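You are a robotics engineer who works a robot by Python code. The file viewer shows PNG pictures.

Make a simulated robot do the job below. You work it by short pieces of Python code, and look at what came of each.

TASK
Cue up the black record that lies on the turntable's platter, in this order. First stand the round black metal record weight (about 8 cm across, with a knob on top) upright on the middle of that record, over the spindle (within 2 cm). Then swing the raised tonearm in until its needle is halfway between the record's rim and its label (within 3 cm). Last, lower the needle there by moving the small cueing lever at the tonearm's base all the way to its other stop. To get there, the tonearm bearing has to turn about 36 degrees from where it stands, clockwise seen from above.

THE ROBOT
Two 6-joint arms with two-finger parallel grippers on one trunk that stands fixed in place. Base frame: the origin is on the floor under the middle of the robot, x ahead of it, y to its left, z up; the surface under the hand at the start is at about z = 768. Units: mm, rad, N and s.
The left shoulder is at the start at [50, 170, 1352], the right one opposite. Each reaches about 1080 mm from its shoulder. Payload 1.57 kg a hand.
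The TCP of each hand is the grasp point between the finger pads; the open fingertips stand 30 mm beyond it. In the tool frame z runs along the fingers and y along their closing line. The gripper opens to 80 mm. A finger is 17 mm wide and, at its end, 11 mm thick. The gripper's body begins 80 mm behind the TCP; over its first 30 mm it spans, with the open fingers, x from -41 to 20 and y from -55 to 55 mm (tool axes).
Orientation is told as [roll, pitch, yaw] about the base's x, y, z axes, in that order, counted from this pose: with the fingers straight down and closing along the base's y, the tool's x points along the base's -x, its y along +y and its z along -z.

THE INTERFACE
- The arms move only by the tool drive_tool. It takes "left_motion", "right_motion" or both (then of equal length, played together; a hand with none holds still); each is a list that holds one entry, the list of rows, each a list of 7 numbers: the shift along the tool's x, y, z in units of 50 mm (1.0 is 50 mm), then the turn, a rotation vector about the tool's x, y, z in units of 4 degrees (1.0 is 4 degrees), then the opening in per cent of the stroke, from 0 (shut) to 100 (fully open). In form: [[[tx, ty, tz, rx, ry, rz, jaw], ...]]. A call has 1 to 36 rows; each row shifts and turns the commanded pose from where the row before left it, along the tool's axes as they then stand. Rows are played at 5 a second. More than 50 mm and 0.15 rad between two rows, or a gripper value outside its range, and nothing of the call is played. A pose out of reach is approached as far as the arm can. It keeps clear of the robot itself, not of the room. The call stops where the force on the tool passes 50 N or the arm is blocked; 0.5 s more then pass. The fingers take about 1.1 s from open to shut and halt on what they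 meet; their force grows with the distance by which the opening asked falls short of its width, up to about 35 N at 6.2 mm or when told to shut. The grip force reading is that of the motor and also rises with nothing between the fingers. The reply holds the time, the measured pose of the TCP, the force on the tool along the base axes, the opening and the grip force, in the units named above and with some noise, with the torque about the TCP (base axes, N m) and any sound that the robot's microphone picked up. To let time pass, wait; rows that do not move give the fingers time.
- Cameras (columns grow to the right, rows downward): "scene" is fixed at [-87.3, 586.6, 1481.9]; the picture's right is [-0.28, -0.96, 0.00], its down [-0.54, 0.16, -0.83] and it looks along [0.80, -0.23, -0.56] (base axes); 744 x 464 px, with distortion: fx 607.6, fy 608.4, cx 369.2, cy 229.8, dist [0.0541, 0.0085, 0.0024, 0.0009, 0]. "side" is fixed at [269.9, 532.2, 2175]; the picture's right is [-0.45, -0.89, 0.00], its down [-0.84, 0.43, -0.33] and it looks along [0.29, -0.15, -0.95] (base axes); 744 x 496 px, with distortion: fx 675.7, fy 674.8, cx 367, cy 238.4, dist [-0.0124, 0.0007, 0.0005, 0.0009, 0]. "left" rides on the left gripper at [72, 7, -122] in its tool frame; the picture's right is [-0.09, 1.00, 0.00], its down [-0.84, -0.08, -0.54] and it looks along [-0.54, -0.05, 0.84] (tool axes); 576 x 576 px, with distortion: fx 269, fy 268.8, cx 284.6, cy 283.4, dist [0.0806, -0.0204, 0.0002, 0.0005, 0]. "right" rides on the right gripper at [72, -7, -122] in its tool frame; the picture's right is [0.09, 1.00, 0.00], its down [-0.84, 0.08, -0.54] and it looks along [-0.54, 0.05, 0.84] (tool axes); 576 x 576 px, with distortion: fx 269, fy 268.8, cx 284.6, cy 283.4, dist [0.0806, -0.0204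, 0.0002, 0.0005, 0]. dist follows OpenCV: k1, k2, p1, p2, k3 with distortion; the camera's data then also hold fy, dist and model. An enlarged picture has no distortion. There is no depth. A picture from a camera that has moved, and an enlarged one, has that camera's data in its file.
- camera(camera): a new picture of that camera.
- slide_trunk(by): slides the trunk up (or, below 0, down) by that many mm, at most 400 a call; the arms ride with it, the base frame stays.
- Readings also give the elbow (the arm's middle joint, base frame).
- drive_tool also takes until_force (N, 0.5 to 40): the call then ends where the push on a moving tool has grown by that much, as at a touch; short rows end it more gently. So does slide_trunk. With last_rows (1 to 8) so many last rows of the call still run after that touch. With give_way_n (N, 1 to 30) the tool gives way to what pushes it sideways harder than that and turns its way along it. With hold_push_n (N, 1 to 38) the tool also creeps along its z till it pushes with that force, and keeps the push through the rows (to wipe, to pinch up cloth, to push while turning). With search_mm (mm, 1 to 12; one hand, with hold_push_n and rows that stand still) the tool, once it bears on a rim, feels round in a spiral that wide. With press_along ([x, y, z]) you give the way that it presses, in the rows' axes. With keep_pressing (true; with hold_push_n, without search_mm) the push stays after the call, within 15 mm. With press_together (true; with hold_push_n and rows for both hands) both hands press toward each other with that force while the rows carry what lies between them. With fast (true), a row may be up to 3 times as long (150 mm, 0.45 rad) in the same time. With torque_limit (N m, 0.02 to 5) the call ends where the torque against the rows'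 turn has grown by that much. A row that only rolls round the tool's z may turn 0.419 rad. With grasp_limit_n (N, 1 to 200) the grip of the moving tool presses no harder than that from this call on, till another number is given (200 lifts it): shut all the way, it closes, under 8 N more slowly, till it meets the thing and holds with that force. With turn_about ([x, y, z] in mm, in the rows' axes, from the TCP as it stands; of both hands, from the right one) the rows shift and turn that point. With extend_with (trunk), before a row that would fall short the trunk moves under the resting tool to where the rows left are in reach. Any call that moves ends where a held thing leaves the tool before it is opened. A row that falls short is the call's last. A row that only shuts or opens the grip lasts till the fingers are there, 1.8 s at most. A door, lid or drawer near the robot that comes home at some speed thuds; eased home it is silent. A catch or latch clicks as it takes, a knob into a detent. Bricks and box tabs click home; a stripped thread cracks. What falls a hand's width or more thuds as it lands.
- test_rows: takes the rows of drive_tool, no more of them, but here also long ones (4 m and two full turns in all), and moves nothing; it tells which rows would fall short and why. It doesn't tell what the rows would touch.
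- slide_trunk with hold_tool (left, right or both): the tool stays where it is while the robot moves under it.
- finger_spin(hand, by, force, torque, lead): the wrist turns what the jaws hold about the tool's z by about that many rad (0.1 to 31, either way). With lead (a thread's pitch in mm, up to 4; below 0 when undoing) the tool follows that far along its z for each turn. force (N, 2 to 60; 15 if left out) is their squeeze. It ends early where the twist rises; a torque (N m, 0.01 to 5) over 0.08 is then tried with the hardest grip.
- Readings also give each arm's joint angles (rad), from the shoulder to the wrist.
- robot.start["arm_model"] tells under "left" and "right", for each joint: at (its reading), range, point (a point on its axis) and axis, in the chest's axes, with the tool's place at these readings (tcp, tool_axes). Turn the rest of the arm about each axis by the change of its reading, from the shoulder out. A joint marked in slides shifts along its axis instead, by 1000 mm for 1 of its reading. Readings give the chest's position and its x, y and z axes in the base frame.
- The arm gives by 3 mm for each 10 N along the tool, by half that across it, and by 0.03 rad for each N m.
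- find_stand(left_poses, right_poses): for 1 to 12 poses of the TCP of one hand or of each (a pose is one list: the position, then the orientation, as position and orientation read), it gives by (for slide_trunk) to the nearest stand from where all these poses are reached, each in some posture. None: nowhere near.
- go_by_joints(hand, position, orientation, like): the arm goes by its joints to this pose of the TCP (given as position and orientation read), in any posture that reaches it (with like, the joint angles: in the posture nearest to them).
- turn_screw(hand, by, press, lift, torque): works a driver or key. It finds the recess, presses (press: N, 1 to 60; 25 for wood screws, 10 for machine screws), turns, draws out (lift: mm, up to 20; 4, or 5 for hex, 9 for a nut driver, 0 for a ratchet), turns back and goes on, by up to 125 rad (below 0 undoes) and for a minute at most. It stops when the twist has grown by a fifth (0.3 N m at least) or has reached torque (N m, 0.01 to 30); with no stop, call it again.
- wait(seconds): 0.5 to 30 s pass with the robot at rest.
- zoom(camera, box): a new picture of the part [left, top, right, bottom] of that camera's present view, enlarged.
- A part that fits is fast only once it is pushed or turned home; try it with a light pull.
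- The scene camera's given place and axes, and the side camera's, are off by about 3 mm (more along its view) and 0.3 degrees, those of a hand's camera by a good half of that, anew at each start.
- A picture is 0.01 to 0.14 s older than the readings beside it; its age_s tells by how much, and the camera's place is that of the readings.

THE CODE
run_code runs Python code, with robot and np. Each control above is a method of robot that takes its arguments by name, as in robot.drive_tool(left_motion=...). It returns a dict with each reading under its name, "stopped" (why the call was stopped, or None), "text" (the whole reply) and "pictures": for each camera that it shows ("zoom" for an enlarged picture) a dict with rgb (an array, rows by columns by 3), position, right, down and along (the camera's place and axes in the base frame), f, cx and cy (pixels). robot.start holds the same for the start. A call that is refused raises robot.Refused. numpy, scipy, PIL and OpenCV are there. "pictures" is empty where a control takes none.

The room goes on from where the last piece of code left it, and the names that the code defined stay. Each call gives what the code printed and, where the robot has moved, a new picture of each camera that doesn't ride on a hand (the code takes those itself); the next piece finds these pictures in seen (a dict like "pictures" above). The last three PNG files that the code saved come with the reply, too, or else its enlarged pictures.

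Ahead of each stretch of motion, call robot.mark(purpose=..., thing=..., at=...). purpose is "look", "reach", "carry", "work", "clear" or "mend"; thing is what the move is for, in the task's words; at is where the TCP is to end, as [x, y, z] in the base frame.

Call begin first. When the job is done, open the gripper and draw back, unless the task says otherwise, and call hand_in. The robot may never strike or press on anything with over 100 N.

Request:
begin()

```text
The code runs in /workdir/runs/start0.
t: 0.0
left_position: [793.1, 170.2, 1130.4]
left_orientation: [0.002, 0.002, 0.0]
left_contact_force: [0.0, 0.6, 0.8]
left_moment: [-0.02, 0.0, -0.02]
left_finger_gap: 80.0
left_grip_force: 0.0
left_joint angles: [0.0, 0.0, 0.157, 0.185, 0.0, -1.571, 0.0]
left_elbow: [693.5, 171.8, 1351.0]
right_position: [792.0, -20.5, 1130.8]
right_orientation: [-0.001, 0.001, -0.001]
right_contact_force: [0.3, 0.0, 1.0]
right_moment: [0.02, 0.02, 0.02]
right_finger_gap: 79.6
right_grip_force: 0.0
right_joint angles: [-0.199, 0.0, 0.148, 0.208, 0.0, -1.571, 0.199]
right_elbow: [692.6, -42.8, 1351.2]
trunk travel left (down, up): [-857.0, 113.0]
chest position: [-0.1, 0.4, 1351.3]
chest axes: [[1.0, 0.0, -0.0009], [0.0, 1.0, -0.0002], [0.0009, 0.0002, 1.0]]
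at 0 s; pictures: scene, side
```

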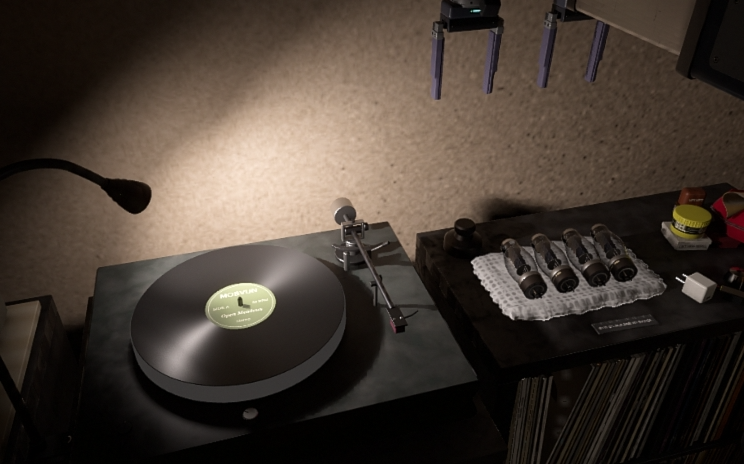

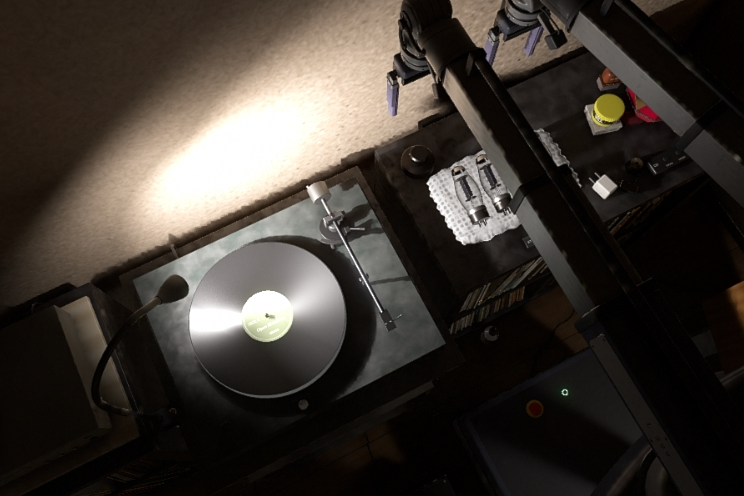

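```python
from PIL import Image
import cv2, json
print(robot.start.keys())
print(robot.start['arm_model'])
for k,v in robot.start['pictures'].items():
    print(k,{a:(b if a!='rgb' else b.shape) for a,b in v.items()})
def bright(rgb,g=0.55):
    return (255*(rgb/255.)**g).astype(np.uint8)
Z={}
def zm(name,cam,box,g=0.6):
    r=robot.zoom(camera=cam,box=box)
    p=r['pictures']['zoom']; Z[name]=p
    Image.fromarray(bright(p['rgb'],g)).save(name+'.png')
    print(name,{a:(b if a!='rgb' else b.shape) for a,b in p.items()})
    return p
zm('s_base','scene',[310,185,410,285])
zm('t_base','side',[285,170,385,270])
zm('s_w','scene',[425,200,505,280],0.45)
```

```text
dict_keys(['stopped', 'text', 't', 'left_position', 'left_orientation', 'left_contact_force', 'left_moment', 'left_finger_gap', 'left_grip_force', 'left_joint angles', 'left_elbow', 'right_position', 'right_orientation', 'right_contact_force', 'right_moment', 'right_finger_gap', 'right_grip_force', 'right_joint angles', 'right_elbow', 'trunk travel left (down, up)', 'chest position', 'chest axes', 'pictures', 'arm_model'])
{'left': {'at': [0.0, 0.0, 0.15778, 0.18466, 0.0, -1.5708, 0.0], 'range': [[-1.8675, 1.8675], [0.0, 0.0], [0.0, 0.24435], [0.0, 0.24435], [-2.86234, 2.86234], [-2.00713, 2.00713], [-3.00197, 3.00197]], 'point': [[48.9, 169.7, -109.2], [48.8, 169.7, 0.8], [486.6, 169.7, 1.2], [691.3, 169.7, 1.4], [691.3, 169.7, 1.4], [791.3, 169.7, 1.4], [791.4, 169.7, -63.6]], 'axis': [[-0.0009, -0.0002, 1.0], [0.0, 0.0, 0.0], [1.0, 0.0, 0.0009], [1.0, 0.0, 0.0009], [-1.0, 0.0, -0.0009], [0.0, -1.0, -0.0002], [-0.0009, -0.0002, 1.0]], 'slides': [False, False, True, True, False, False, False], 'tcp': [791.5, 169.8, -218.6], 'tool_axes': [[-1.0, 0.0, -0.0009], [0.0, 1.0, 0.0002], [0.0009, 0.0002, -1.0]]}, 'right':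 {'at': [-0.19827, 0.0, 0.14765, 0.20735, 0.0, -1.5708, 0.19827], 'range': [[-1.8675, 1.8675], [0.0, 0.0], [0.0, 0.24435], [0.0, 0.24435], [-2.86234, 2.86234], [-2.00713, 2.00713], [-3.00197, 3.00197]], 'point': [[48.9, -170.3, -109.3], [48.8, -170.3, 0.7], [468.1, -86.0, 1.1], [691.0, -41.2, 1.3], [691.0, -41.2, 1.3], [789.0, -21.5, 1.4], [789.1, -21.5, -63.6]], 'axis': [[0.0009, 0.0002, -1.0], [0.0, 0.0, 0.0], [0.9804, 0.197, 0.0009], [0.9804, 0.197, 0.0009], [0.9804, 0.197, 0.0009], [0.197, -0.9804, 0.0], [0.0009, 0.0001, -1.0]], 'slides': [False, False, True, True, False, False, False], 'tcp': [789.2, -21.5, -218.6], 'tool_axes': [[-1.0, 0.0, -0.0009], [0.0, 1.0, 0.0001], [0.0009, 0.0001, -1.0]]}}
scene {'position': array([ -87.3,  586.6, 1481.9]), 'right': array([-0.2818, -0.9595,  0.    ]), 'down': array([-0.5362,  0.1575, -0.8293]), 'along': array([ 0.7957, -0.2337, -0.5588]), 'f': 607.6, 'cx': 369.2, 'cy': 229.8, 'fy': 608.4, 'dist': array([0.0541, 0.0085, 0.0024, 0.0009, 0.    ]), 'model': 'radial', 'age_s': 0.051, 'rgb': (464, 744, 3)}
right {'position': array([ 717.6,  -28.1, 1251.3]), 'right': array([-9.170e-02,  9.957e-01, -7.000e-04]), 'down': array([0.8374, 0.0775, 0.541 ]), 'along': array([ 0.5388,  0.0491, -0.841 ]), 'f': 269.0, 'cx': 284.6, 'cy': 283.4, 'fy': 268.8, 'dist': array([ 0.0806, -0.0204,  0.0002,  0.0005,  0.    ]), 'model': 'radial', 'age_s': 0.053, 'rgb': (576, 576, 3)}
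left {'position': array([ 721.8,  177. , 1253.1]), 'right': array([ 9.390e-02,  9.955e-01, -2.000e-04]), 'down': array([ 0.8365, -0.0789,  0.5422]), 'along': array([ 0.5398, -0.0511, -0.8403]), 'f': 269.0, 'cx': 284.6, 'cy': 283.4, 'fy': 268.8, 'dist': array([ 0.0806, -0.0204,  0.0002,  0.0005,  0.    ]), 'model': 'radial', 'age_s': 0.045, 'rgb': (576, 576, 3)}
side {'position': array([ 269.9,  532.2, 2175. ]), 'right': array([-0.4532, -0.8914,  0.    ]), 'down': array([-0.8428,  0.4285, -0.3257]), 'along': array([ 0.2904, -0.1476, -0.9455]), 'f': 675.7, 'cx': 367.0, 'cy': 238.4, 'fy': 674.8, 'dist': array([-0.0124,  0.0007,  0.0005,  0.0009,  0.    ]), 'model': 'radial', 'age_s': 0.039, 'rgb': (496, 744, 3)}
s_base {'position': array([ -87.3,  586.6, 1481.9]), 'right': array([-0.2818, -0.9595,  0.    ]), 'down': array([-0.5362,  0.1575, -0.8293]), 'along': array([ 0.7957, -0.2337, -0.5588]), 'f': 2810.7, 'cx': 414.5, 'cy': 207.0, 'age_s': 0.051, 'rgb': (462, 744, 3)}
t_base {'position': array([ 269.9,  532.2, 2175. ]), 'right': array([-0.4532, -0.8914,  0.    ]), 'down': array([-0.8428,  0.4285, -0.3257]), 'along': array([ 0.2904, -0.1476, -0.9455]), 'f': 3374.2, 'cx': 531.9, 'cy': 342.1, 'age_s': 0.039, 'rgb': (500, 744, 3)}
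s_w {'position': array([ -87.3,  586.6, 1481.9]), 'right': array([-0.2818, -0.9595,  0.    ]), 'down': array([-0.5362,  0.1575, -0.8293]), 'along': array([ 0.7957, -0.2337, -0.5588]), 'f': 3516.2, 'cx': -181.0, 'cy': 172.1, 'age_s': 0.051, 'rgb': (462, 744, 3)}
at 0 s; pictures: s_base.png, t_base.png, s_w.png
```

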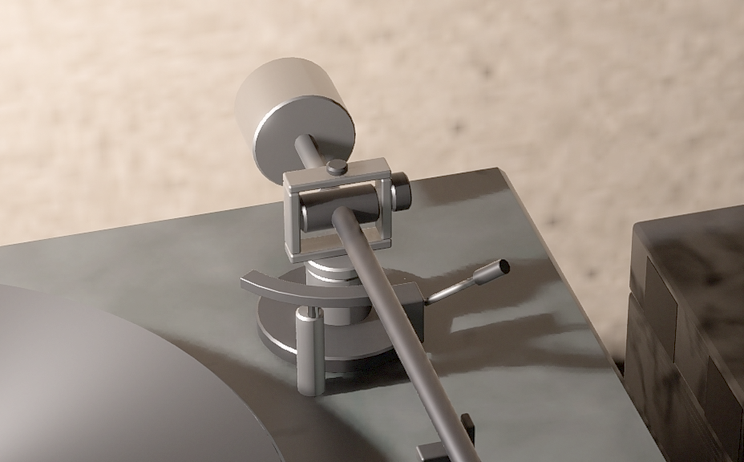

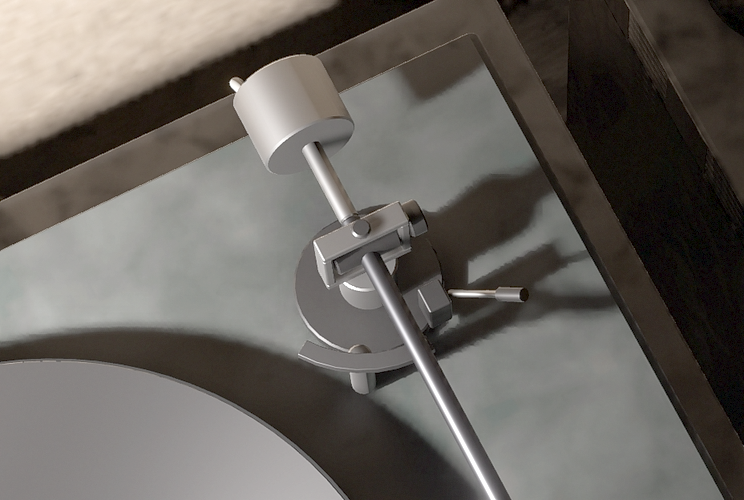

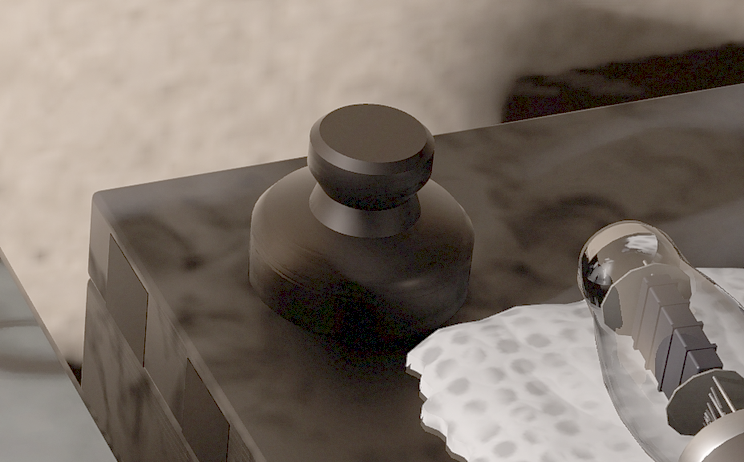

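```python
zm('t_w','side',[377,120,457,200],0.45)
zm('s_head','scene',[355,275,435,355],0.5)
zm('t_head','side',[345,265,425,345],0.5)
```

```text
t_w {'position': array([ 269.9,  532.2, 2175. ]), 'right': array([-0.4532, -0.8914,  0.    ]), 'down': array([-0.8428,  0.4285, -0.3257]), 'along': array([ 0.2904, -0.1476, -0.9455]), 'f': 4214.3, 'cx': 60.0, 'cy': 739.9, 'age_s': 0.039, 'rgb': (500, 744, 3)}
s_head {'position': array([ -87.3,  586.6, 1481.9]), 'right': array([-0.2818, -0.9595,  0.    ]), 'down': array([-0.5362,  0.1575, -0.8293]), 'along': array([ 0.7957, -0.2337, -0.5588]), 'f': 3526.9, 'cx': 222.5, 'cy': -261.4, 'age_s': 0.051, 'rgb': (462, 744, 3)}
t_head {'position': array([ 269.9,  532.2, 2175. ]), 'right': array([-0.4532, -0.8914,  0.    ]), 'down': array([-0.8428,  0.4285, -0.3257]), 'along': array([ 0.2904, -0.1476, -0.9455]), 'f': 4218.7, 'cx': 259.7, 'cy': -166.5, 'age_s': 0.039, 'rgb': (500, 744, 3)}
at 0 s; pictures: t_w.png, s_head.png, t_head.png
```

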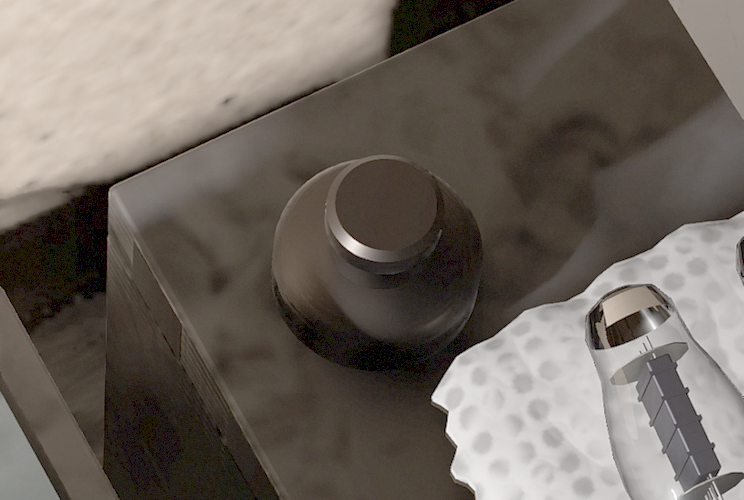

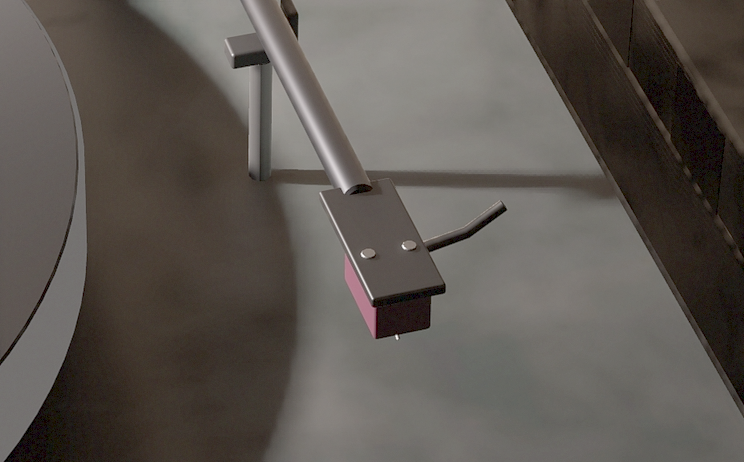

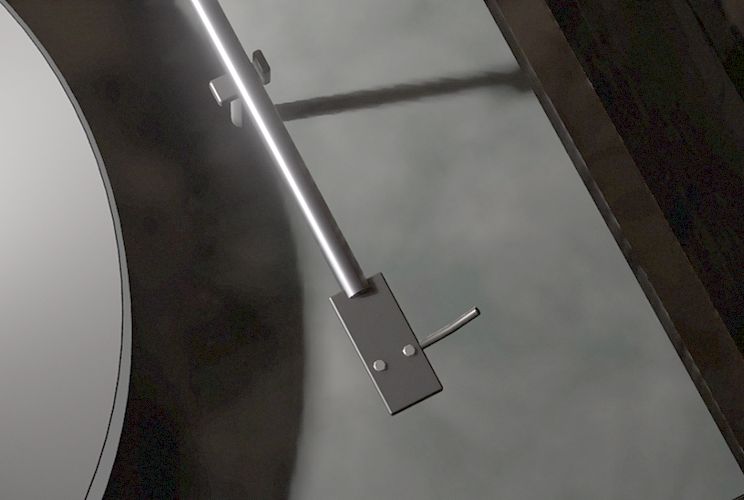

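```python
zm('s_sp','scene',[200,265,280,345],0.9)
zm('t_sp','side',[228,276,308,356],1.2)
Image.fromarray(np.hstack([bright(robot.start['pictures']['left']['rgb']),bright(robot.start['pictures']['right']['rgb'])])).save('hands.png')
```

```text
s_sp {'position': array([ -87.3,  586.6, 1481.9]), 'right': array([-0.2818, -0.9595,  0.    ]), 'down': array([-0.5362,  0.1575, -0.8293]), 'along': array([ 0.7957, -0.2337, -0.5588]), 'f': 3523.3, 'cx': 1118.2, 'cy': -202.3, 'age_s': 0.051, 'rgb': (462, 744, 3)}
t_sp {'position': array([ 269.9,  532.2, 2175. ]), 'right': array([-0.4532, -0.8914,  0.    ]), 'down': array([-0.8428,  0.4285, -0.3257]), 'along': array([ 0.2904, -0.1476, -0.9455]), 'f': 4214.3, 'cx': 990.0, 'cy': -235.2, 'age_s': 0.039, 'rgb': (500, 744, 3)}
at 0 s; pictures: s_sp.png, t_sp.png, hands.png
```

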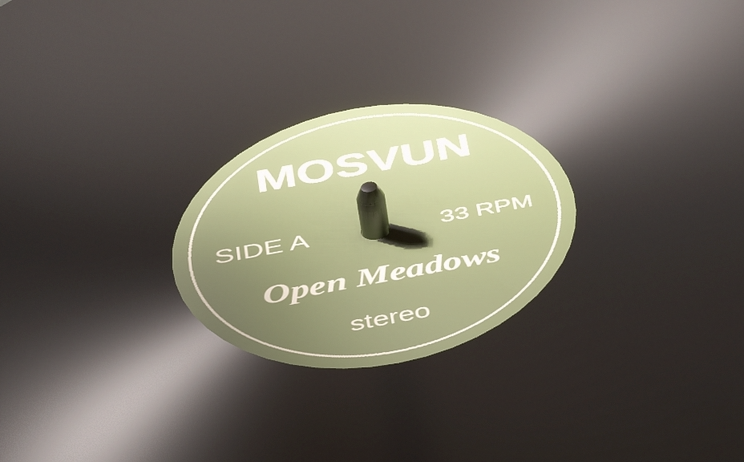

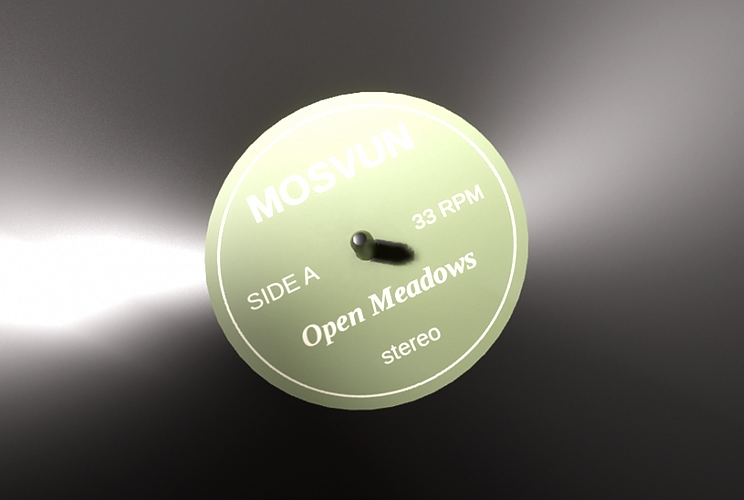

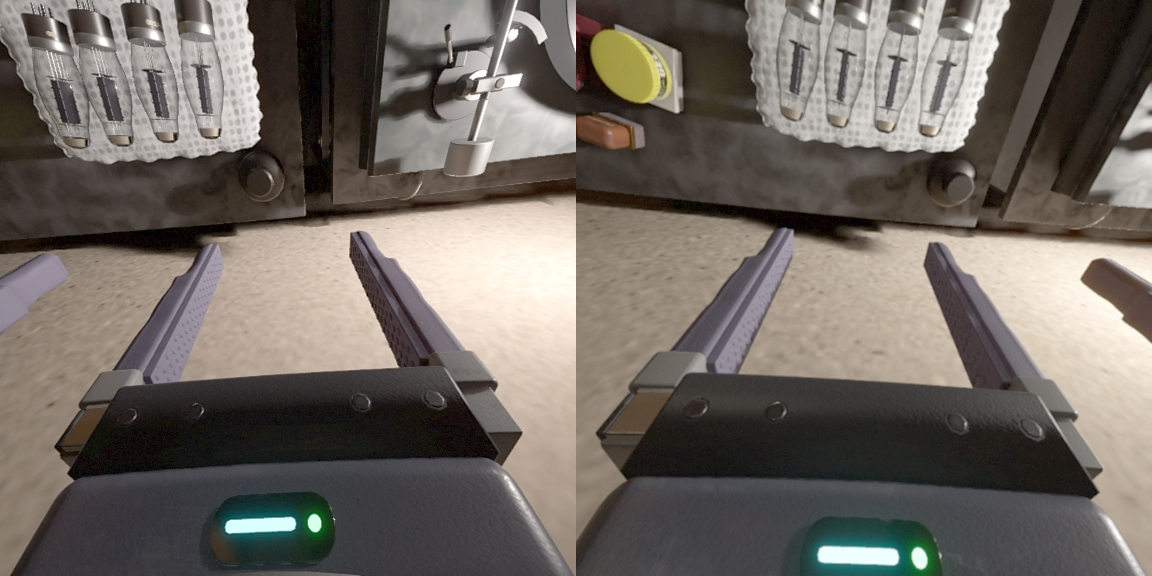

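```python
zm('l_w','left',[215,125,311,221],0.5)
zm('r_w','right',[330,130,426,226],0.5)
zm('l_base','left',[415,5,555,145],0.7)
```

```text
l_w {'position': array([ 721.8,  177. , 1253.1]), 'right': array([ 9.390e-02,  9.955e-01, -2.000e-04]), 'down': array([ 0.8365, -0.0789,  0.5422]), 'along': array([ 0.5398, -0.0511, -0.8403]), 'f': 1626.9, 'cx': 417.1, 'cy': 943.0, 'age_s': 0.045, 'rgb': (576, 576, 3)}
r_w {'position': array([ 717.6,  -28.1, 1251.3]), 'right': array([-9.170e-02,  9.957e-01, -7.000e-04]), 'down': array([0.8374, 0.0775, 0.541 ]), 'along': array([ 0.5388,  0.0491, -0.841 ]), 'f': 1650.9, 'cx': -271.8, 'cy': 919.9, 'age_s': 0.053, 'rgb': (576, 576, 3)}
l_base {'position': array([ 721.8,  177. , 1253.1]), 'right': array([ 9.390e-02,  9.955e-01, -2.000e-04]), 'down': array([ 0.8365, -0.0789,  0.5422]), 'along': array([ 0.5398, -0.0511, -0.8403]), 'f': 1179.0, 'cx': -535.6, 'cy': 1145.8, 'age_s': 0.045, 'rgb': (576, 576, 3)}
at 0 s; pictures: l_w.png, r_w.png, l_base.png
```

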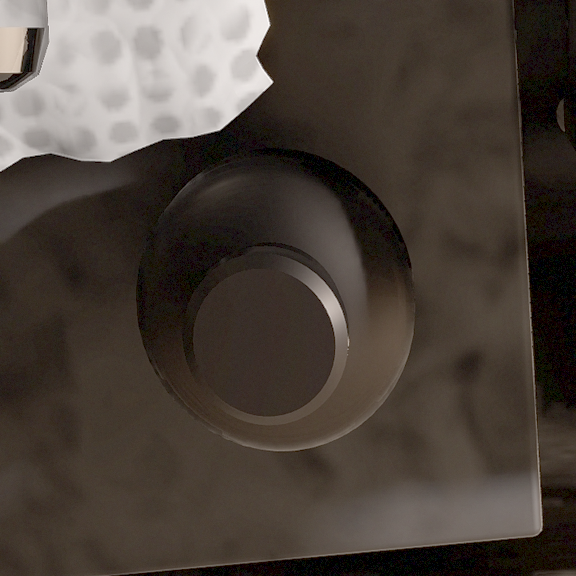

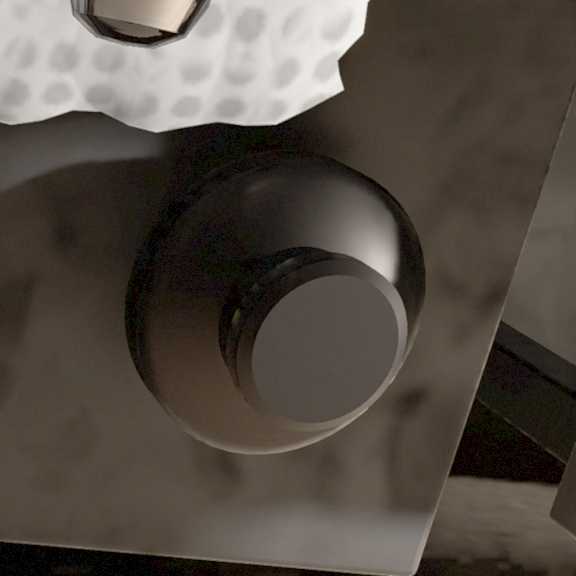

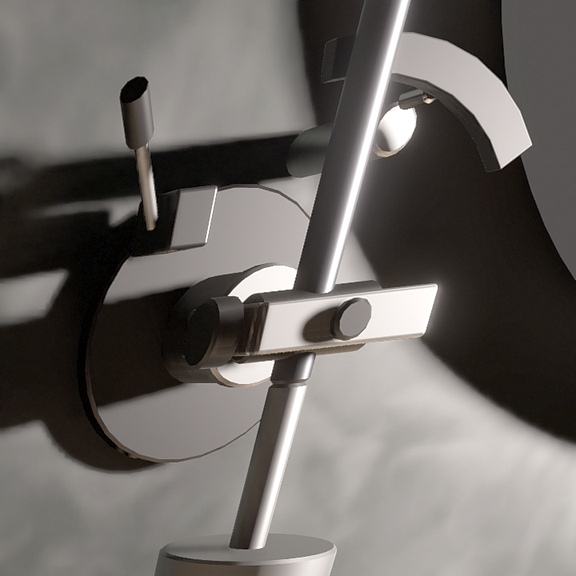

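```python
np.set_printoptions(precision=2,suppress=True)
def ray(p,u,v):
    if isinstance(p,str): p=Z[p]
    if 'dist' in p:
        K=np.array([[p['f'],0,p['cx']],[0,p['fy'],p['cy']],[0,0,1]])
        x,y=cv2.undistortPoints(np.array([[[u,v]]],float),K,np.array(p['dist']))[0,0]
    else:
        x=(u-p['cx'])/p['f'];y=(v-p['cy'])/p['f']
    d=p['along']+x*p['right']+y*p['down']
    return np.array(p['position'],float),d/np.linalg.norm(d)
def tri(*obs):
    A=np.zeros((3,3));b=np.zeros(3);R=[ray(*o) for o in obs]
    for o,d in R:
        M=np.eye(3)-np.outer(d,d);A+=M;b+=M@o
    X=np.linalg.solve(A,b)
    return X,np.array([np.linalg.norm(np.cross(X-o,d)) for o,d in R])
def onz(p,u,v,z):
    o,d=ray(p,u,v);return o+d*(z-o[2])/d[2]
def proj(p,X):
    if isinstance(p,str): p=Z[p]
    d=np.array(X)-p['position'];z=d@p['along'];x=d@p['right']/z;y=d@p['down']/z
    if 'dist' in p:
        k1,k2,p1,p2,k3=p['dist'];r2=x*x+y*y;s=1+k1*r2+k2*r2*r2
        x,y=x*s+2*p1*x*y+p2*(r2+2*x*x),y*s+p1*(r2+2*y*y)+2*p2*x*y
        return np.array([p['cx']+p['f']*x,p['cy']+p['fy']*y])
    return np.array([p['cx']+p['f']*x,p['cy']+p['f']*y])
print('knob top',tri(('s_w',371,133),('t_w',385,204),('l_w',264,342),('r_w',325,348)))
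print('knob top fixed',tri(('s_w',371,133),('t_w',385,204)))
print('knob top hand',tri(('l_w',264,342),('r_w',325,348)))
print('corner',tri(('s_w',95,193),('t_w',111,187),('l_w',540,533),('r_w',415,574)))
print('corner fixed',tri(('s_w',95,193),('t_w',111,187)))
print('corner hand',tri(('l_w',540,533),('r_w',415,574)))
print('spindle top',tri(('s_sp',369,186),('t_sp',359,239)))
print('label c',tri(('s_sp',374.5,234),('t_sp',366.5,250.5)))
print('bearing top',tri(('s_base',337,164),('t_base',361,227),('l_base',354,318)))
print('bearing top fixed',tri(('s_base',337,164),('t_base',361,227)))
print('lever tip',tri(('s_base',504,266),('t_base',524,295),('l_base',134,89)))
print('lever tip fixed',tri(('s_base',504,266),('t_base',524,295)))
print('lever root',tri(('s_base',426,302),('t_base',449,293),('l_base',152,226)))
print('lever root fixed',tri(('s_base',426,302),('t_base',449,293)))
print('screw1',tri(('s_head',367,253),('t_head',379,365)))
print('screw2',tri(('s_head',409,245),('t_head',408,350)))
print('lift tip',tri(('s_head',504,205),('t_head',478,311)))
print('lift bend',tri(('s_head',468,232),('t_head',450,331)))
print('lift root',tri(('s_head',426,246),('t_head',422,346)))
for n,a,b in [('hs fl',(373,299),(391,413)),('hs fr',(444,285),(442,387)),('hs bl',(320,192),(329,297)),('hs br',(391,179),(381,272))]:
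    print(n,tri(('s_head',*a),('t_head',*b)))
```

```text
knob top (array([809.08, 129.41, 830.71]), array([0.65, 0.09, 2.85, 3.4 ]))
knob top fixed (array([808.67, 129.86, 831.79]), array([0.04, 0.04]))
knob top hand (array([809.55, 129.72, 827.22]), array([3.02, 3.02]))
corner (array([884.87, 198.14, 770.35]), array([0.35, 0.39, 2.89, 3.28]))
corner fixed (array([885.18, 198.01, 770.34]), array([0.28, 0.28]))
corner hand (array([885.49, 198.78, 767.9 ]), array([3.05, 3.05]))
spindle top (array([608.03, 575.9 , 914.32]), array([0.05, 0.05]))
label c (array([607.83, 576.11, 898.92]), array([0.21, 0.21]))
bearing top (array([726.84, 376.01, 932.6 ]), array([1.27, 1.99, 1.26]))
bearing top fixed (array([723.39, 377.11, 936.44]), array([0.09, 0.09]))
lever tip (array([679.81, 328.32, 910.45]), array([1.17, 2.3 , 1.51]))
lever tip fixed (array([676.12, 329.49, 914.62]), array([0.21, 0.21]))
lever root (array([703.24, 350.33, 883.04]), array([1.17, 2.34, 1.57]))
lever root fixed (array([699.36, 351.43, 887.36]), array([0.19, 0.19]))
screw1 (array([486.49, 382.74, 929.28]), array([0.6, 0.6]))
screw2 (array([486.58, 372.68, 929.08]), array([0.41, 0.41]))
lift tip (array([486.5 , 349.51, 935.63]), array([0.55, 0.55]))
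lift bend (array([485.75, 358.75, 930.27]), array([0.23, 0.23]))
lift root (array([485.97, 368.48, 928.25]), array([0.63, 0.63]))
hs fl (array([472.07, 386.13, 928.75]), array([0.54, 0.54]))
hs fr (array([472.2 , 368.93, 928.44]), array([0.61, 0.61]))
hs bl (array([512.08, 386.13, 927.11]), array([0.39, 0.39]))
hs br (array([511.81, 368.56, 927.06]), array([0.36, 0.36]))
at 0 s; pictures: none, as the robot has not moved
```

```python
r=robot.test_rows(left_motion=[[[0,0,0.4,0,0,0,100]]*16])
print(r['text'])
r=robot.test_rows(left_motion=[[[0,0,0.4,0,0,0,100]]*16],right_motion=[[[0,0,0.4,0,0,0,100]]*16])
print(r['text'])
r=robot.test_rows(left_motion=[[[0,0,-0.4,0,0,0,100]]*8])
print(r['text'])
print(robot.find_stand(left_poses=[[809,130,820,0,0,0]])['text'])
print(robot.find_stand(left_poses=[[809,130,820,0,0,0],[809,130,860,0,0,0]])['text'])
print(robot.find_stand(left_poses=[[809,130,820,0,0,0],[809,130,920,0,0,0]])['text'])
print(robot.find_stand(left_poses=[[809,130,820,0,0,0],[608,576,960,0,0,0]])['text'])
zm('s_f','scene',[420,0,620,125],0.6)
zm('t_f','side',[370,0,570,134],0.6)
zm('s_tab','scene',[400,150,744,364],0.5)
```

```text
left hand would fall short: row 1, 2, 3, 4, 5, 6, 7, 8, 9, 10, 11, 12, 13, 14, 15, 16 (row 1: the arm can't take that pose from this posture; short by 20.0 mm and 0.0 rad; no clear posture reaches the last pose from here; with extend_with the robot looks for a place from which the rows are in reach)
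left hand would fall short: row 1, 2, 3, 4, 5, 6, 7, 8, 9, 10, 11, 12, 13, 14, 15, 16 (row 1: the arm can't take that pose from this posture; short by 20.0 mm and 0.0 rad; no clear posture reaches the last pose from here; with extend_with the robot looks for a place from which the rows are in reach)
right hand would fall short: row 1, 2, 3, 4, 5, 6, 7, 8, 9, 10, 11, 12, 13, 14, 15, 16 (row 1: the arm can't take that pose from this posture; short by 20.0 mm and 0.0 rad; no clear posture reaches the last pose from here; with extend_with the robot looks for a place from which the rows are in reach)
left hand would fall short: row 1, 2, 3, 4, 5, 6, 7, 8 (row 1: the arm can't take that pose from this posture; short by 20.0 mm and 0.0 rad; no clear posture reaches the last pose from here; with extend_with the robot looks for a place from which the rows are in reach)
by: None
by: None
by: None
by: None
s_f {'position': array([ -87.3,  586.6, 1481.9]), 'right': array([-0.28, -0.96,  0.  ]), 'down': array([-0.54,  0.16, -0.83]), 'along': array([ 0.8 , -0.23, -0.56]), 'f': 2255.5, 'cx': -181.8, 'cy': 847.0, 'age_s': 0.051, 'rgb': (462, 744, 3)}
t_f {'position': array([ 269.9,  532.2, 2175. ]), 'right': array([-0.45, -0.89,  0.  ]), 'down': array([-0.84,  0.43, -0.33]), 'along': array([ 0.29, -0.15, -0.95]), 'f': 2508.0, 'cx': -10.9, 'cy': 888.5, 'age_s': 0.039, 'rgb': (500, 744, 3)}
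s_tab {'position': array([ -87.3,  586.6, 1481.9]), 'right': array([-0.28, -0.96,  0.  ]), 'down': array([-0.54,  0.16, -0.83]), 'along': array([ 0.8 , -0.23, -0.56]), 'f': 1316.6, 'cx': -58.4, 'cy': 172.7, 'age_s': 0.051, 'rgb': (462, 744, 3)}
at 0 s; pictures: scene, side, s_f.png, t_f.png, s_tab.png
```

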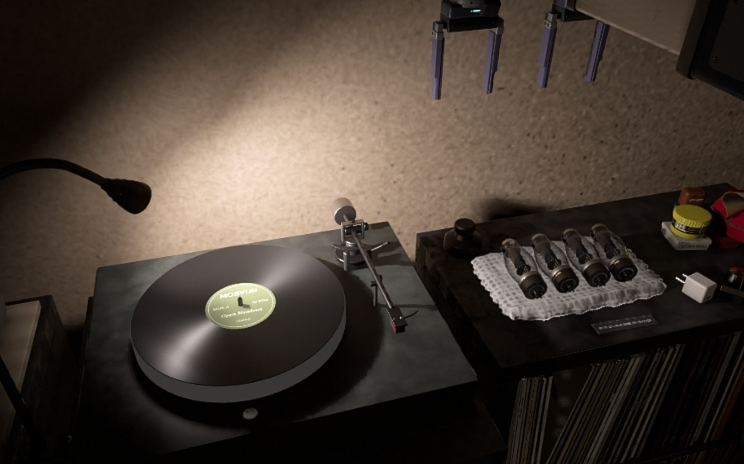

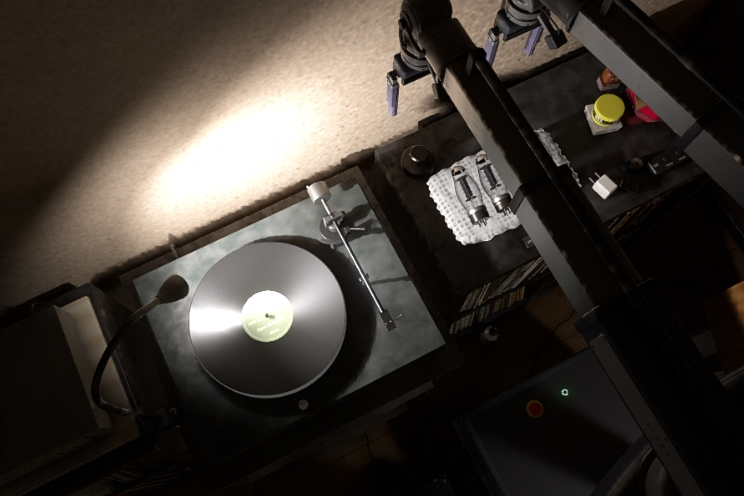

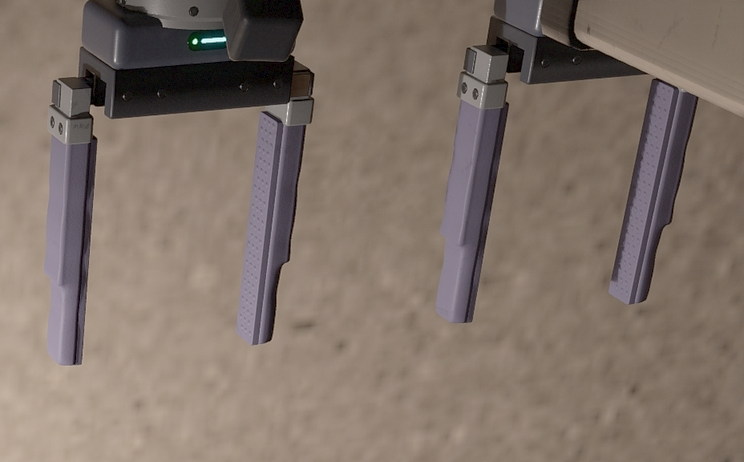

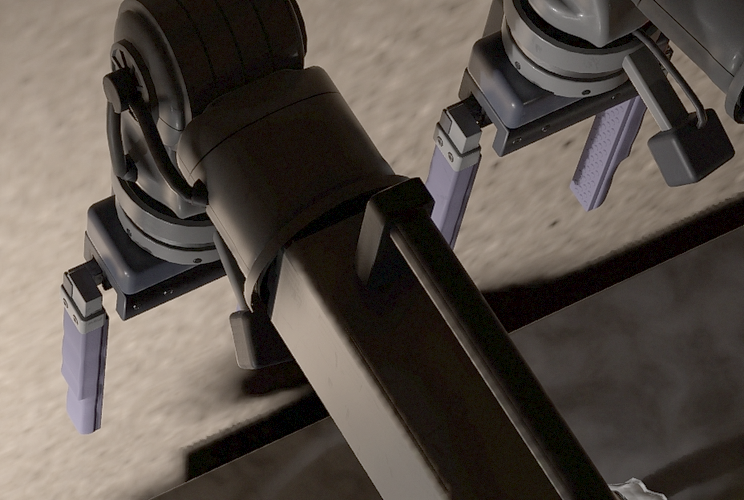

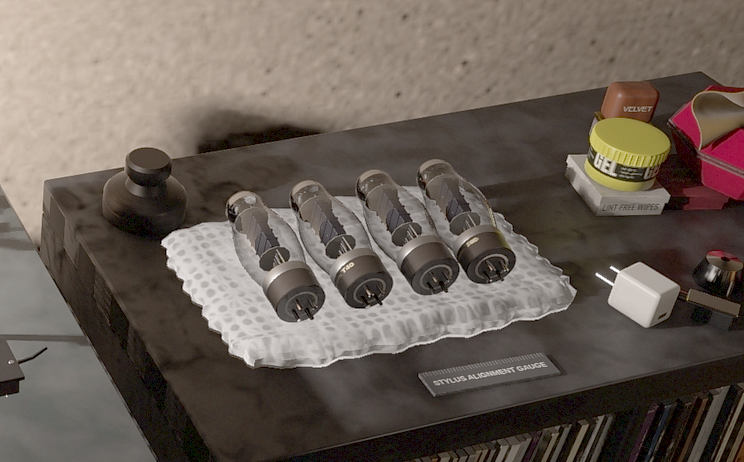

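```python
for i in range(3):
    r=robot.camera(camera='left'); p=r['pictures']['left']; print(list(r.keys()),p['position'],p['along']*1000, r['text'][:200])
zm('l_f','left',[170,170,400,400],0.6)
zm('r_tubes','right',[160,0,440,280],0.6)
zm('l_tubes','left',[0,0,280,280],0.6)
```

```text
['stopped', 'text', 'taken', 'pictures'] [ 721.8  177.  1253.1] [ 539.8  -51.1 -840.3] taken
['stopped', 'text', 'taken', 'pictures'] [ 721.8  177.  1253.1] [ 539.8  -51.1 -840.3] taken
['stopped', 'text', 'taken', 'pictures'] [ 721.8  177.  1253.1] [ 539.8  -51.1 -840.3] taken
l_f {'position': array([ 721.8,  177. , 1253.1]), 'right': array([ 0.09,  1.  , -0.  ]), 'down': array([ 0.84, -0.08,  0.54]), 'along': array([ 0.54, -0.05, -0.84]), 'f': 682.4, 'cx': 287.0, 'cy': 284.1, 'age_s': 0.045, 'rgb': (576, 576, 3)}
r_tubes {'position': array([ 717.6,  -28.1, 1251.3]), 'right': array([-0.09,  1.  , -0.  ]), 'down': array([0.84, 0.08, 0.54]), 'along': array([ 0.54,  0.05, -0.84]), 'f': 564.6, 'cx': 257.5, 'cy': 572.4, 'age_s': 0.053, 'rgb': (576, 576, 3)}
l_tubes {'position': array([ 721.8,  177. , 1253.1]), 'right': array([ 0.09,  1.  , -0.  ]), 'down': array([ 0.84, -0.08,  0.54]), 'along': array([ 0.54, -0.05, -0.84]), 'f': 585.7, 'cx': 585.4, 'cy': 582.9, 'age_s': 0.045, 'rgb': (576, 576, 3)}
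at 0 s; pictures: l_f.png, r_tubes.png, l_tubes.png
```

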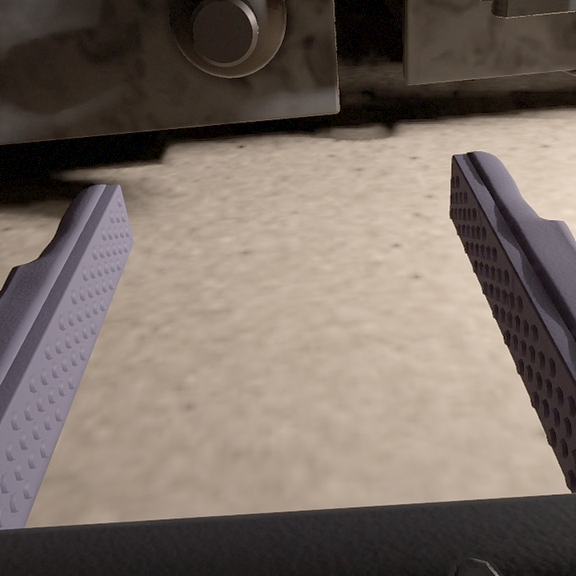

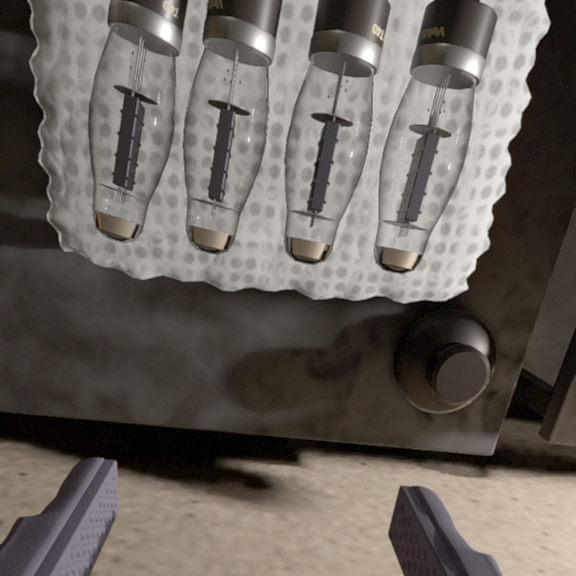

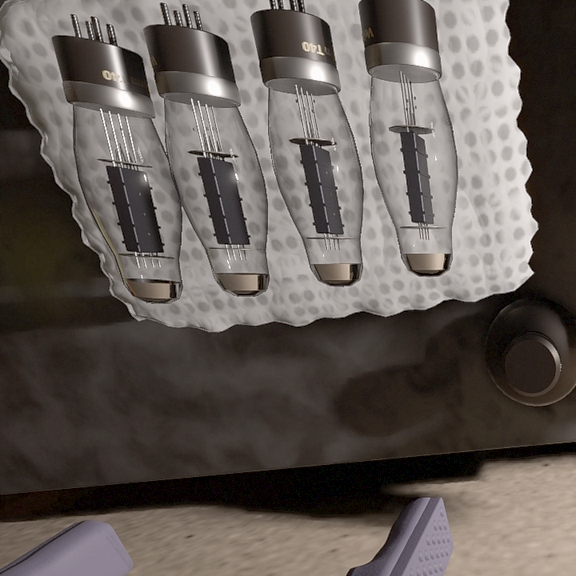

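```python
for a,b in [((117,241),(158,305)),((209,254),(245,297)),((307,263),(338,287)),((397,272),(428,276))]:
    print('tube tip',tri(('r_tubes',*a),('l_tubes',*b)))
print('cloth edge',onz('r_tubes',250,292,770),onz('l_tubes',220,332,770))
S=robot.start['pictures']['scene'];T=robot.start['pictures']['side']
print('lamp head',tri((S,132,196),(T,174,288)))
print('lamp neck',tri((S,104,184),(T,158,299)))
# finger corners in left cam
from scipy.spatial.transform import Rotation as Rot
R0=np.diag([-1.,1,-1])
def Rt(o): return Rot.from_euler('xyz',o).as_matrix()@R0
P=np.array(robot.start['left_position']);Rr=Rt(robot.start['left_orientation'])
for t in [(8.5,-40,30),(-8.5,-40,30),(8.5,40,30),(-8.5,40,30)]:
    print(t,proj('l_f',P+Rr@np.array(t)),proj('s_f',P+Rr@np.array(t)),proj('t_f',P+Rr@np.array(t)))
def overlay(name,circles=(),pts=(),lines=(),g=0.45,out=None):
    im=np.ascontiguousarray(bright(Z[name]['rgb'],g))
    for c,rad in circles:
        a=np.linspace(0,2*np.pi,73)
        q=np.array([proj(name,np.array(c)+rad*np.array([np.cos(t),np.sin(t),0])) for t in a])
        for u in q: cv2.circle(im,(int(round(u[0])),int(round(u[1]))),1,(0,255,0),-1)
    for x in pts:
        u=proj(name,x); cv2.drawMarker(im,(int(round(u[0])),int(round(u[1]))),(255,0,0),cv2.MARKER_CROSS,9,1)
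    for a,b in lines:
        u=proj(name,a);v=proj(name,b); cv2.line(im,tuple(int(round(k)) for k in u),tuple(int(round(k)) for k in v),(0,255,255),1)
    Image.fromarray(im).save(out or ('o_'+name+'.png'))
W=np.array([808.7,129.9])
cs=[((*W,831.8),16.5+2.3),((*W,828.5),22),((*W,820),22),((*W,803),19.5),((*W,770),39)]
overlay('s_w',cs);overlay('t_w',cs)
```

```text
tube tip (array([ 747.98, -120.82,  811.38]), array([3.75, 3.75]))
tube tip (array([749.3 , -58.78, 812.29]), array([3.18, 3.18]))
tube tip (array([748.62,   7.87, 816.53]), array([3.55, 3.55]))
tube tip (array([748.04,  69.56, 817.38]), array([3.3, 3.3]))
cloth edge [771.44 -29.23 770.  ] [ 777.15 -110.56  770.  ]
lamp head (array([ 681.72,  692.59, 1059.98]), array([0.53, 0.53]))
lamp neck (array([ 664.31,  718.76, 1092.16]), array([0.81, 0.81]))
(8.5, -40, 30) [118.67 173.59] [245.84 350.93] [245.16 364.42]
(-8.5, -40, 30) [133.85 235.2 ] [229.68 337.52] [228.41 337.34]
(8.5, 40, 30) [453.06 144.2 ] [ 79.88 369.83] [100.23 430.03]
(-8.5, 40, 30) [450.47 208.94] [ 65.64 355.92] [ 83.91 402.42]
at 0 s; pictures: o_s_w.png, o_t_w.png
```

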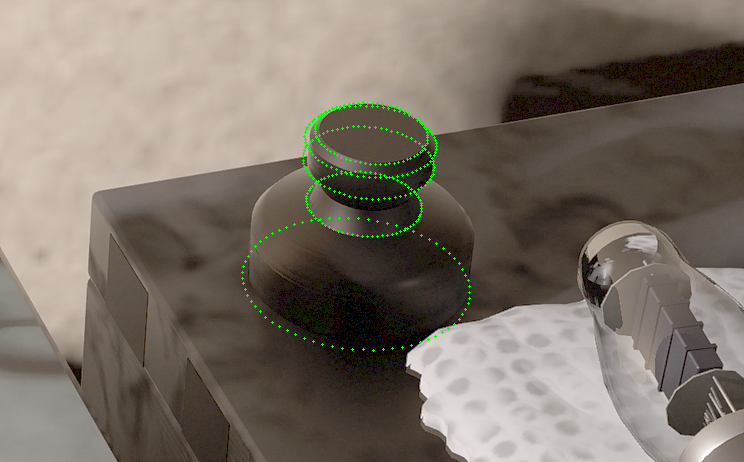

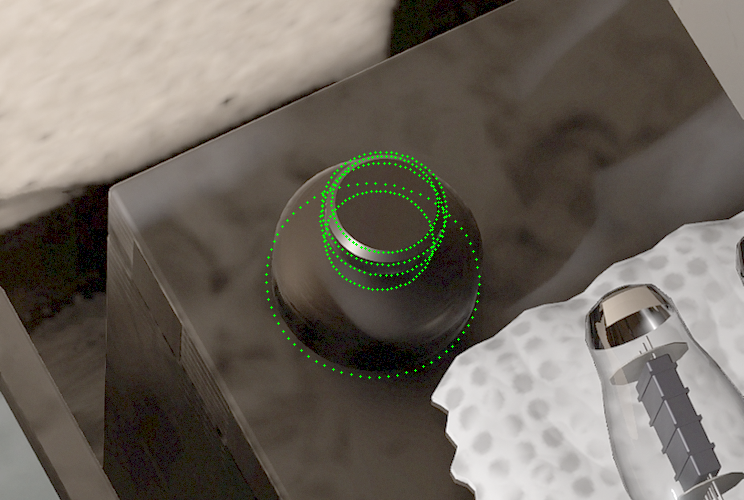

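```python
def crop(name,box,scale,out,g=0.5):
    im=Image.fromarray(bright(Z[name]['rgb'],g)).crop(box)
    im=im.resize((im.width*scale,im.height*scale),Image.LANCZOS); 
    if out: im.save(out)
    return im
zm('s_lev','scene',[355,230,395,260],0.5)
zm('t_lev','side',[330,212,375,245],0.5)
zm('l_lev','left',[425,18,480,73],0.45)
```

```text
s_lev {'position': array([ -87.3,  586.6, 1481.9]), 'right': array([-0.28, -0.96,  0.  ]), 'down': array([-0.54,  0.16, -0.83]), 'along': array([ 0.8 , -0.23, -0.56]), 'f': 9351.1, 'cx': 282.7, 'cy': -2.6, 'age_s': 0.051, 'rgb': (462, 744, 3)}
t_lev {'position': array([ 269.9,  532.2, 2175. ]), 'right': array([-0.45, -0.89,  0.  ]), 'down': array([-0.84,  0.43, -0.33]), 'along': array([ 0.29, -0.15, -0.95]), 'f': 10242.3, 'cx': 591.7, 'cy': 400.1, 'age_s': 0.039, 'rgb': (500, 744, 3)}
l_lev {'position': array([ 721.8,  177. , 1253.1]), 'right': array([ 0.09,  1.  , -0.  ]), 'down': array([ 0.84, -0.08,  0.54]), 'along': array([ 0.54, -0.05, -0.84]), 'f': 2968.2, 'cx': -1454.6, 'cy': 2760.5, 'age_s': 0.045, 'rgb': (576, 576, 3)}
at 0 s; pictures: s_lev.png, t_lev.png, l_lev.png
```

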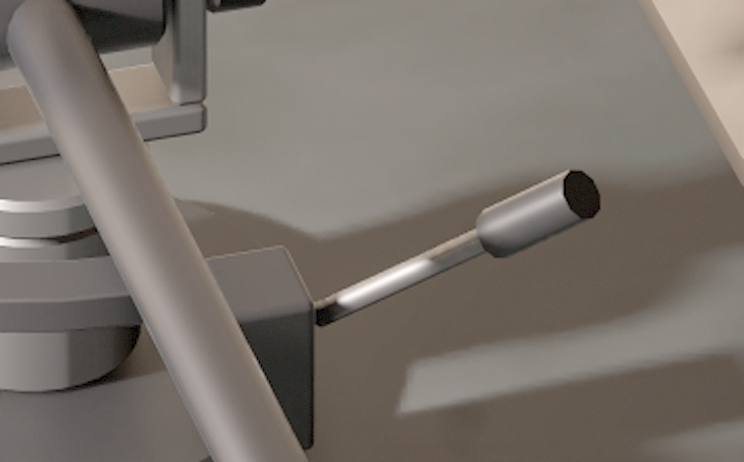

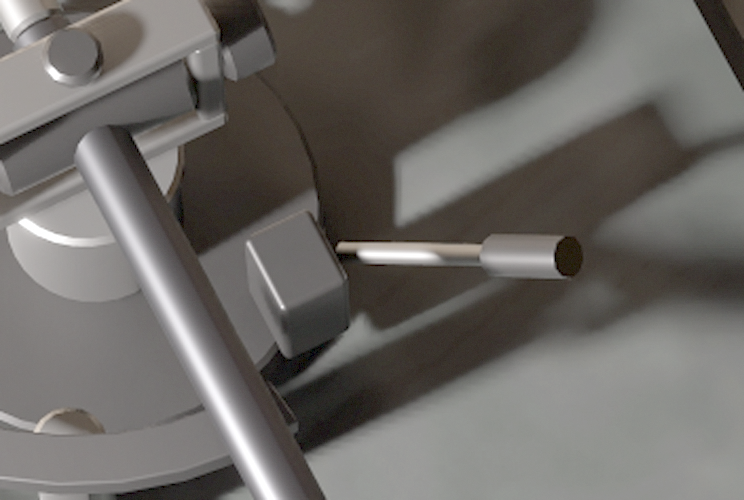

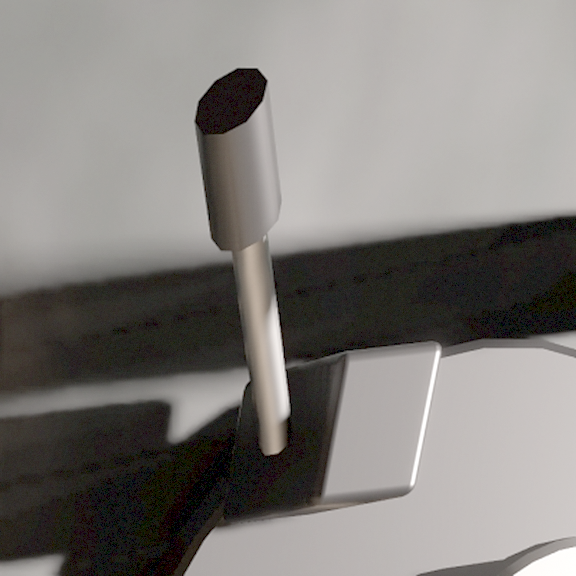

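```python
zm('s_lamp','scene',[0,130,200,254],0.5)
zm('t_rec','side',[70,215,400,435],0.55)
zm('s_rec','scene',[100,230,380,410],0.55)
```

```text
s_lamp {'position': array([ -87.3,  586.6, 1481.9]), 'right': array([-0.28, -0.96,  0.  ]), 'down': array([-0.54,  0.16, -0.83]), 'along': array([ 0.8 , -0.23, -0.56]), 'f': 2276.3, 'cx': 1366.4, 'cy': 372.1, 'age_s': 0.051, 'rgb': (462, 744, 3)}
t_rec {'position': array([ 269.9,  532.2, 2175. ]), 'right': array([-0.45, -0.89,  0.  ]), 'down': array([-0.84,  0.43, -0.33]), 'along': array([ 0.29, -0.15, -0.95]), 'f': 1517.0, 'cx': 669.8, 'cy': 54.7, 'age_s': 0.039, 'rgb': (500, 744, 3)}
s_rec {'position': array([ -87.3,  586.6, 1481.9]), 'right': array([-0.28, -0.96,  0.  ]), 'down': array([-0.54,  0.16, -0.83]), 'along': array([ 0.8 , -0.23, -0.56]), 'f': 1569.1, 'cx': 702.3, 'cy': 0.1, 'age_s': 0.051, 'rgb': (462, 744, 3)}
at 0 s; pictures: s_lamp.png, t_rec.png, s_rec.png
```

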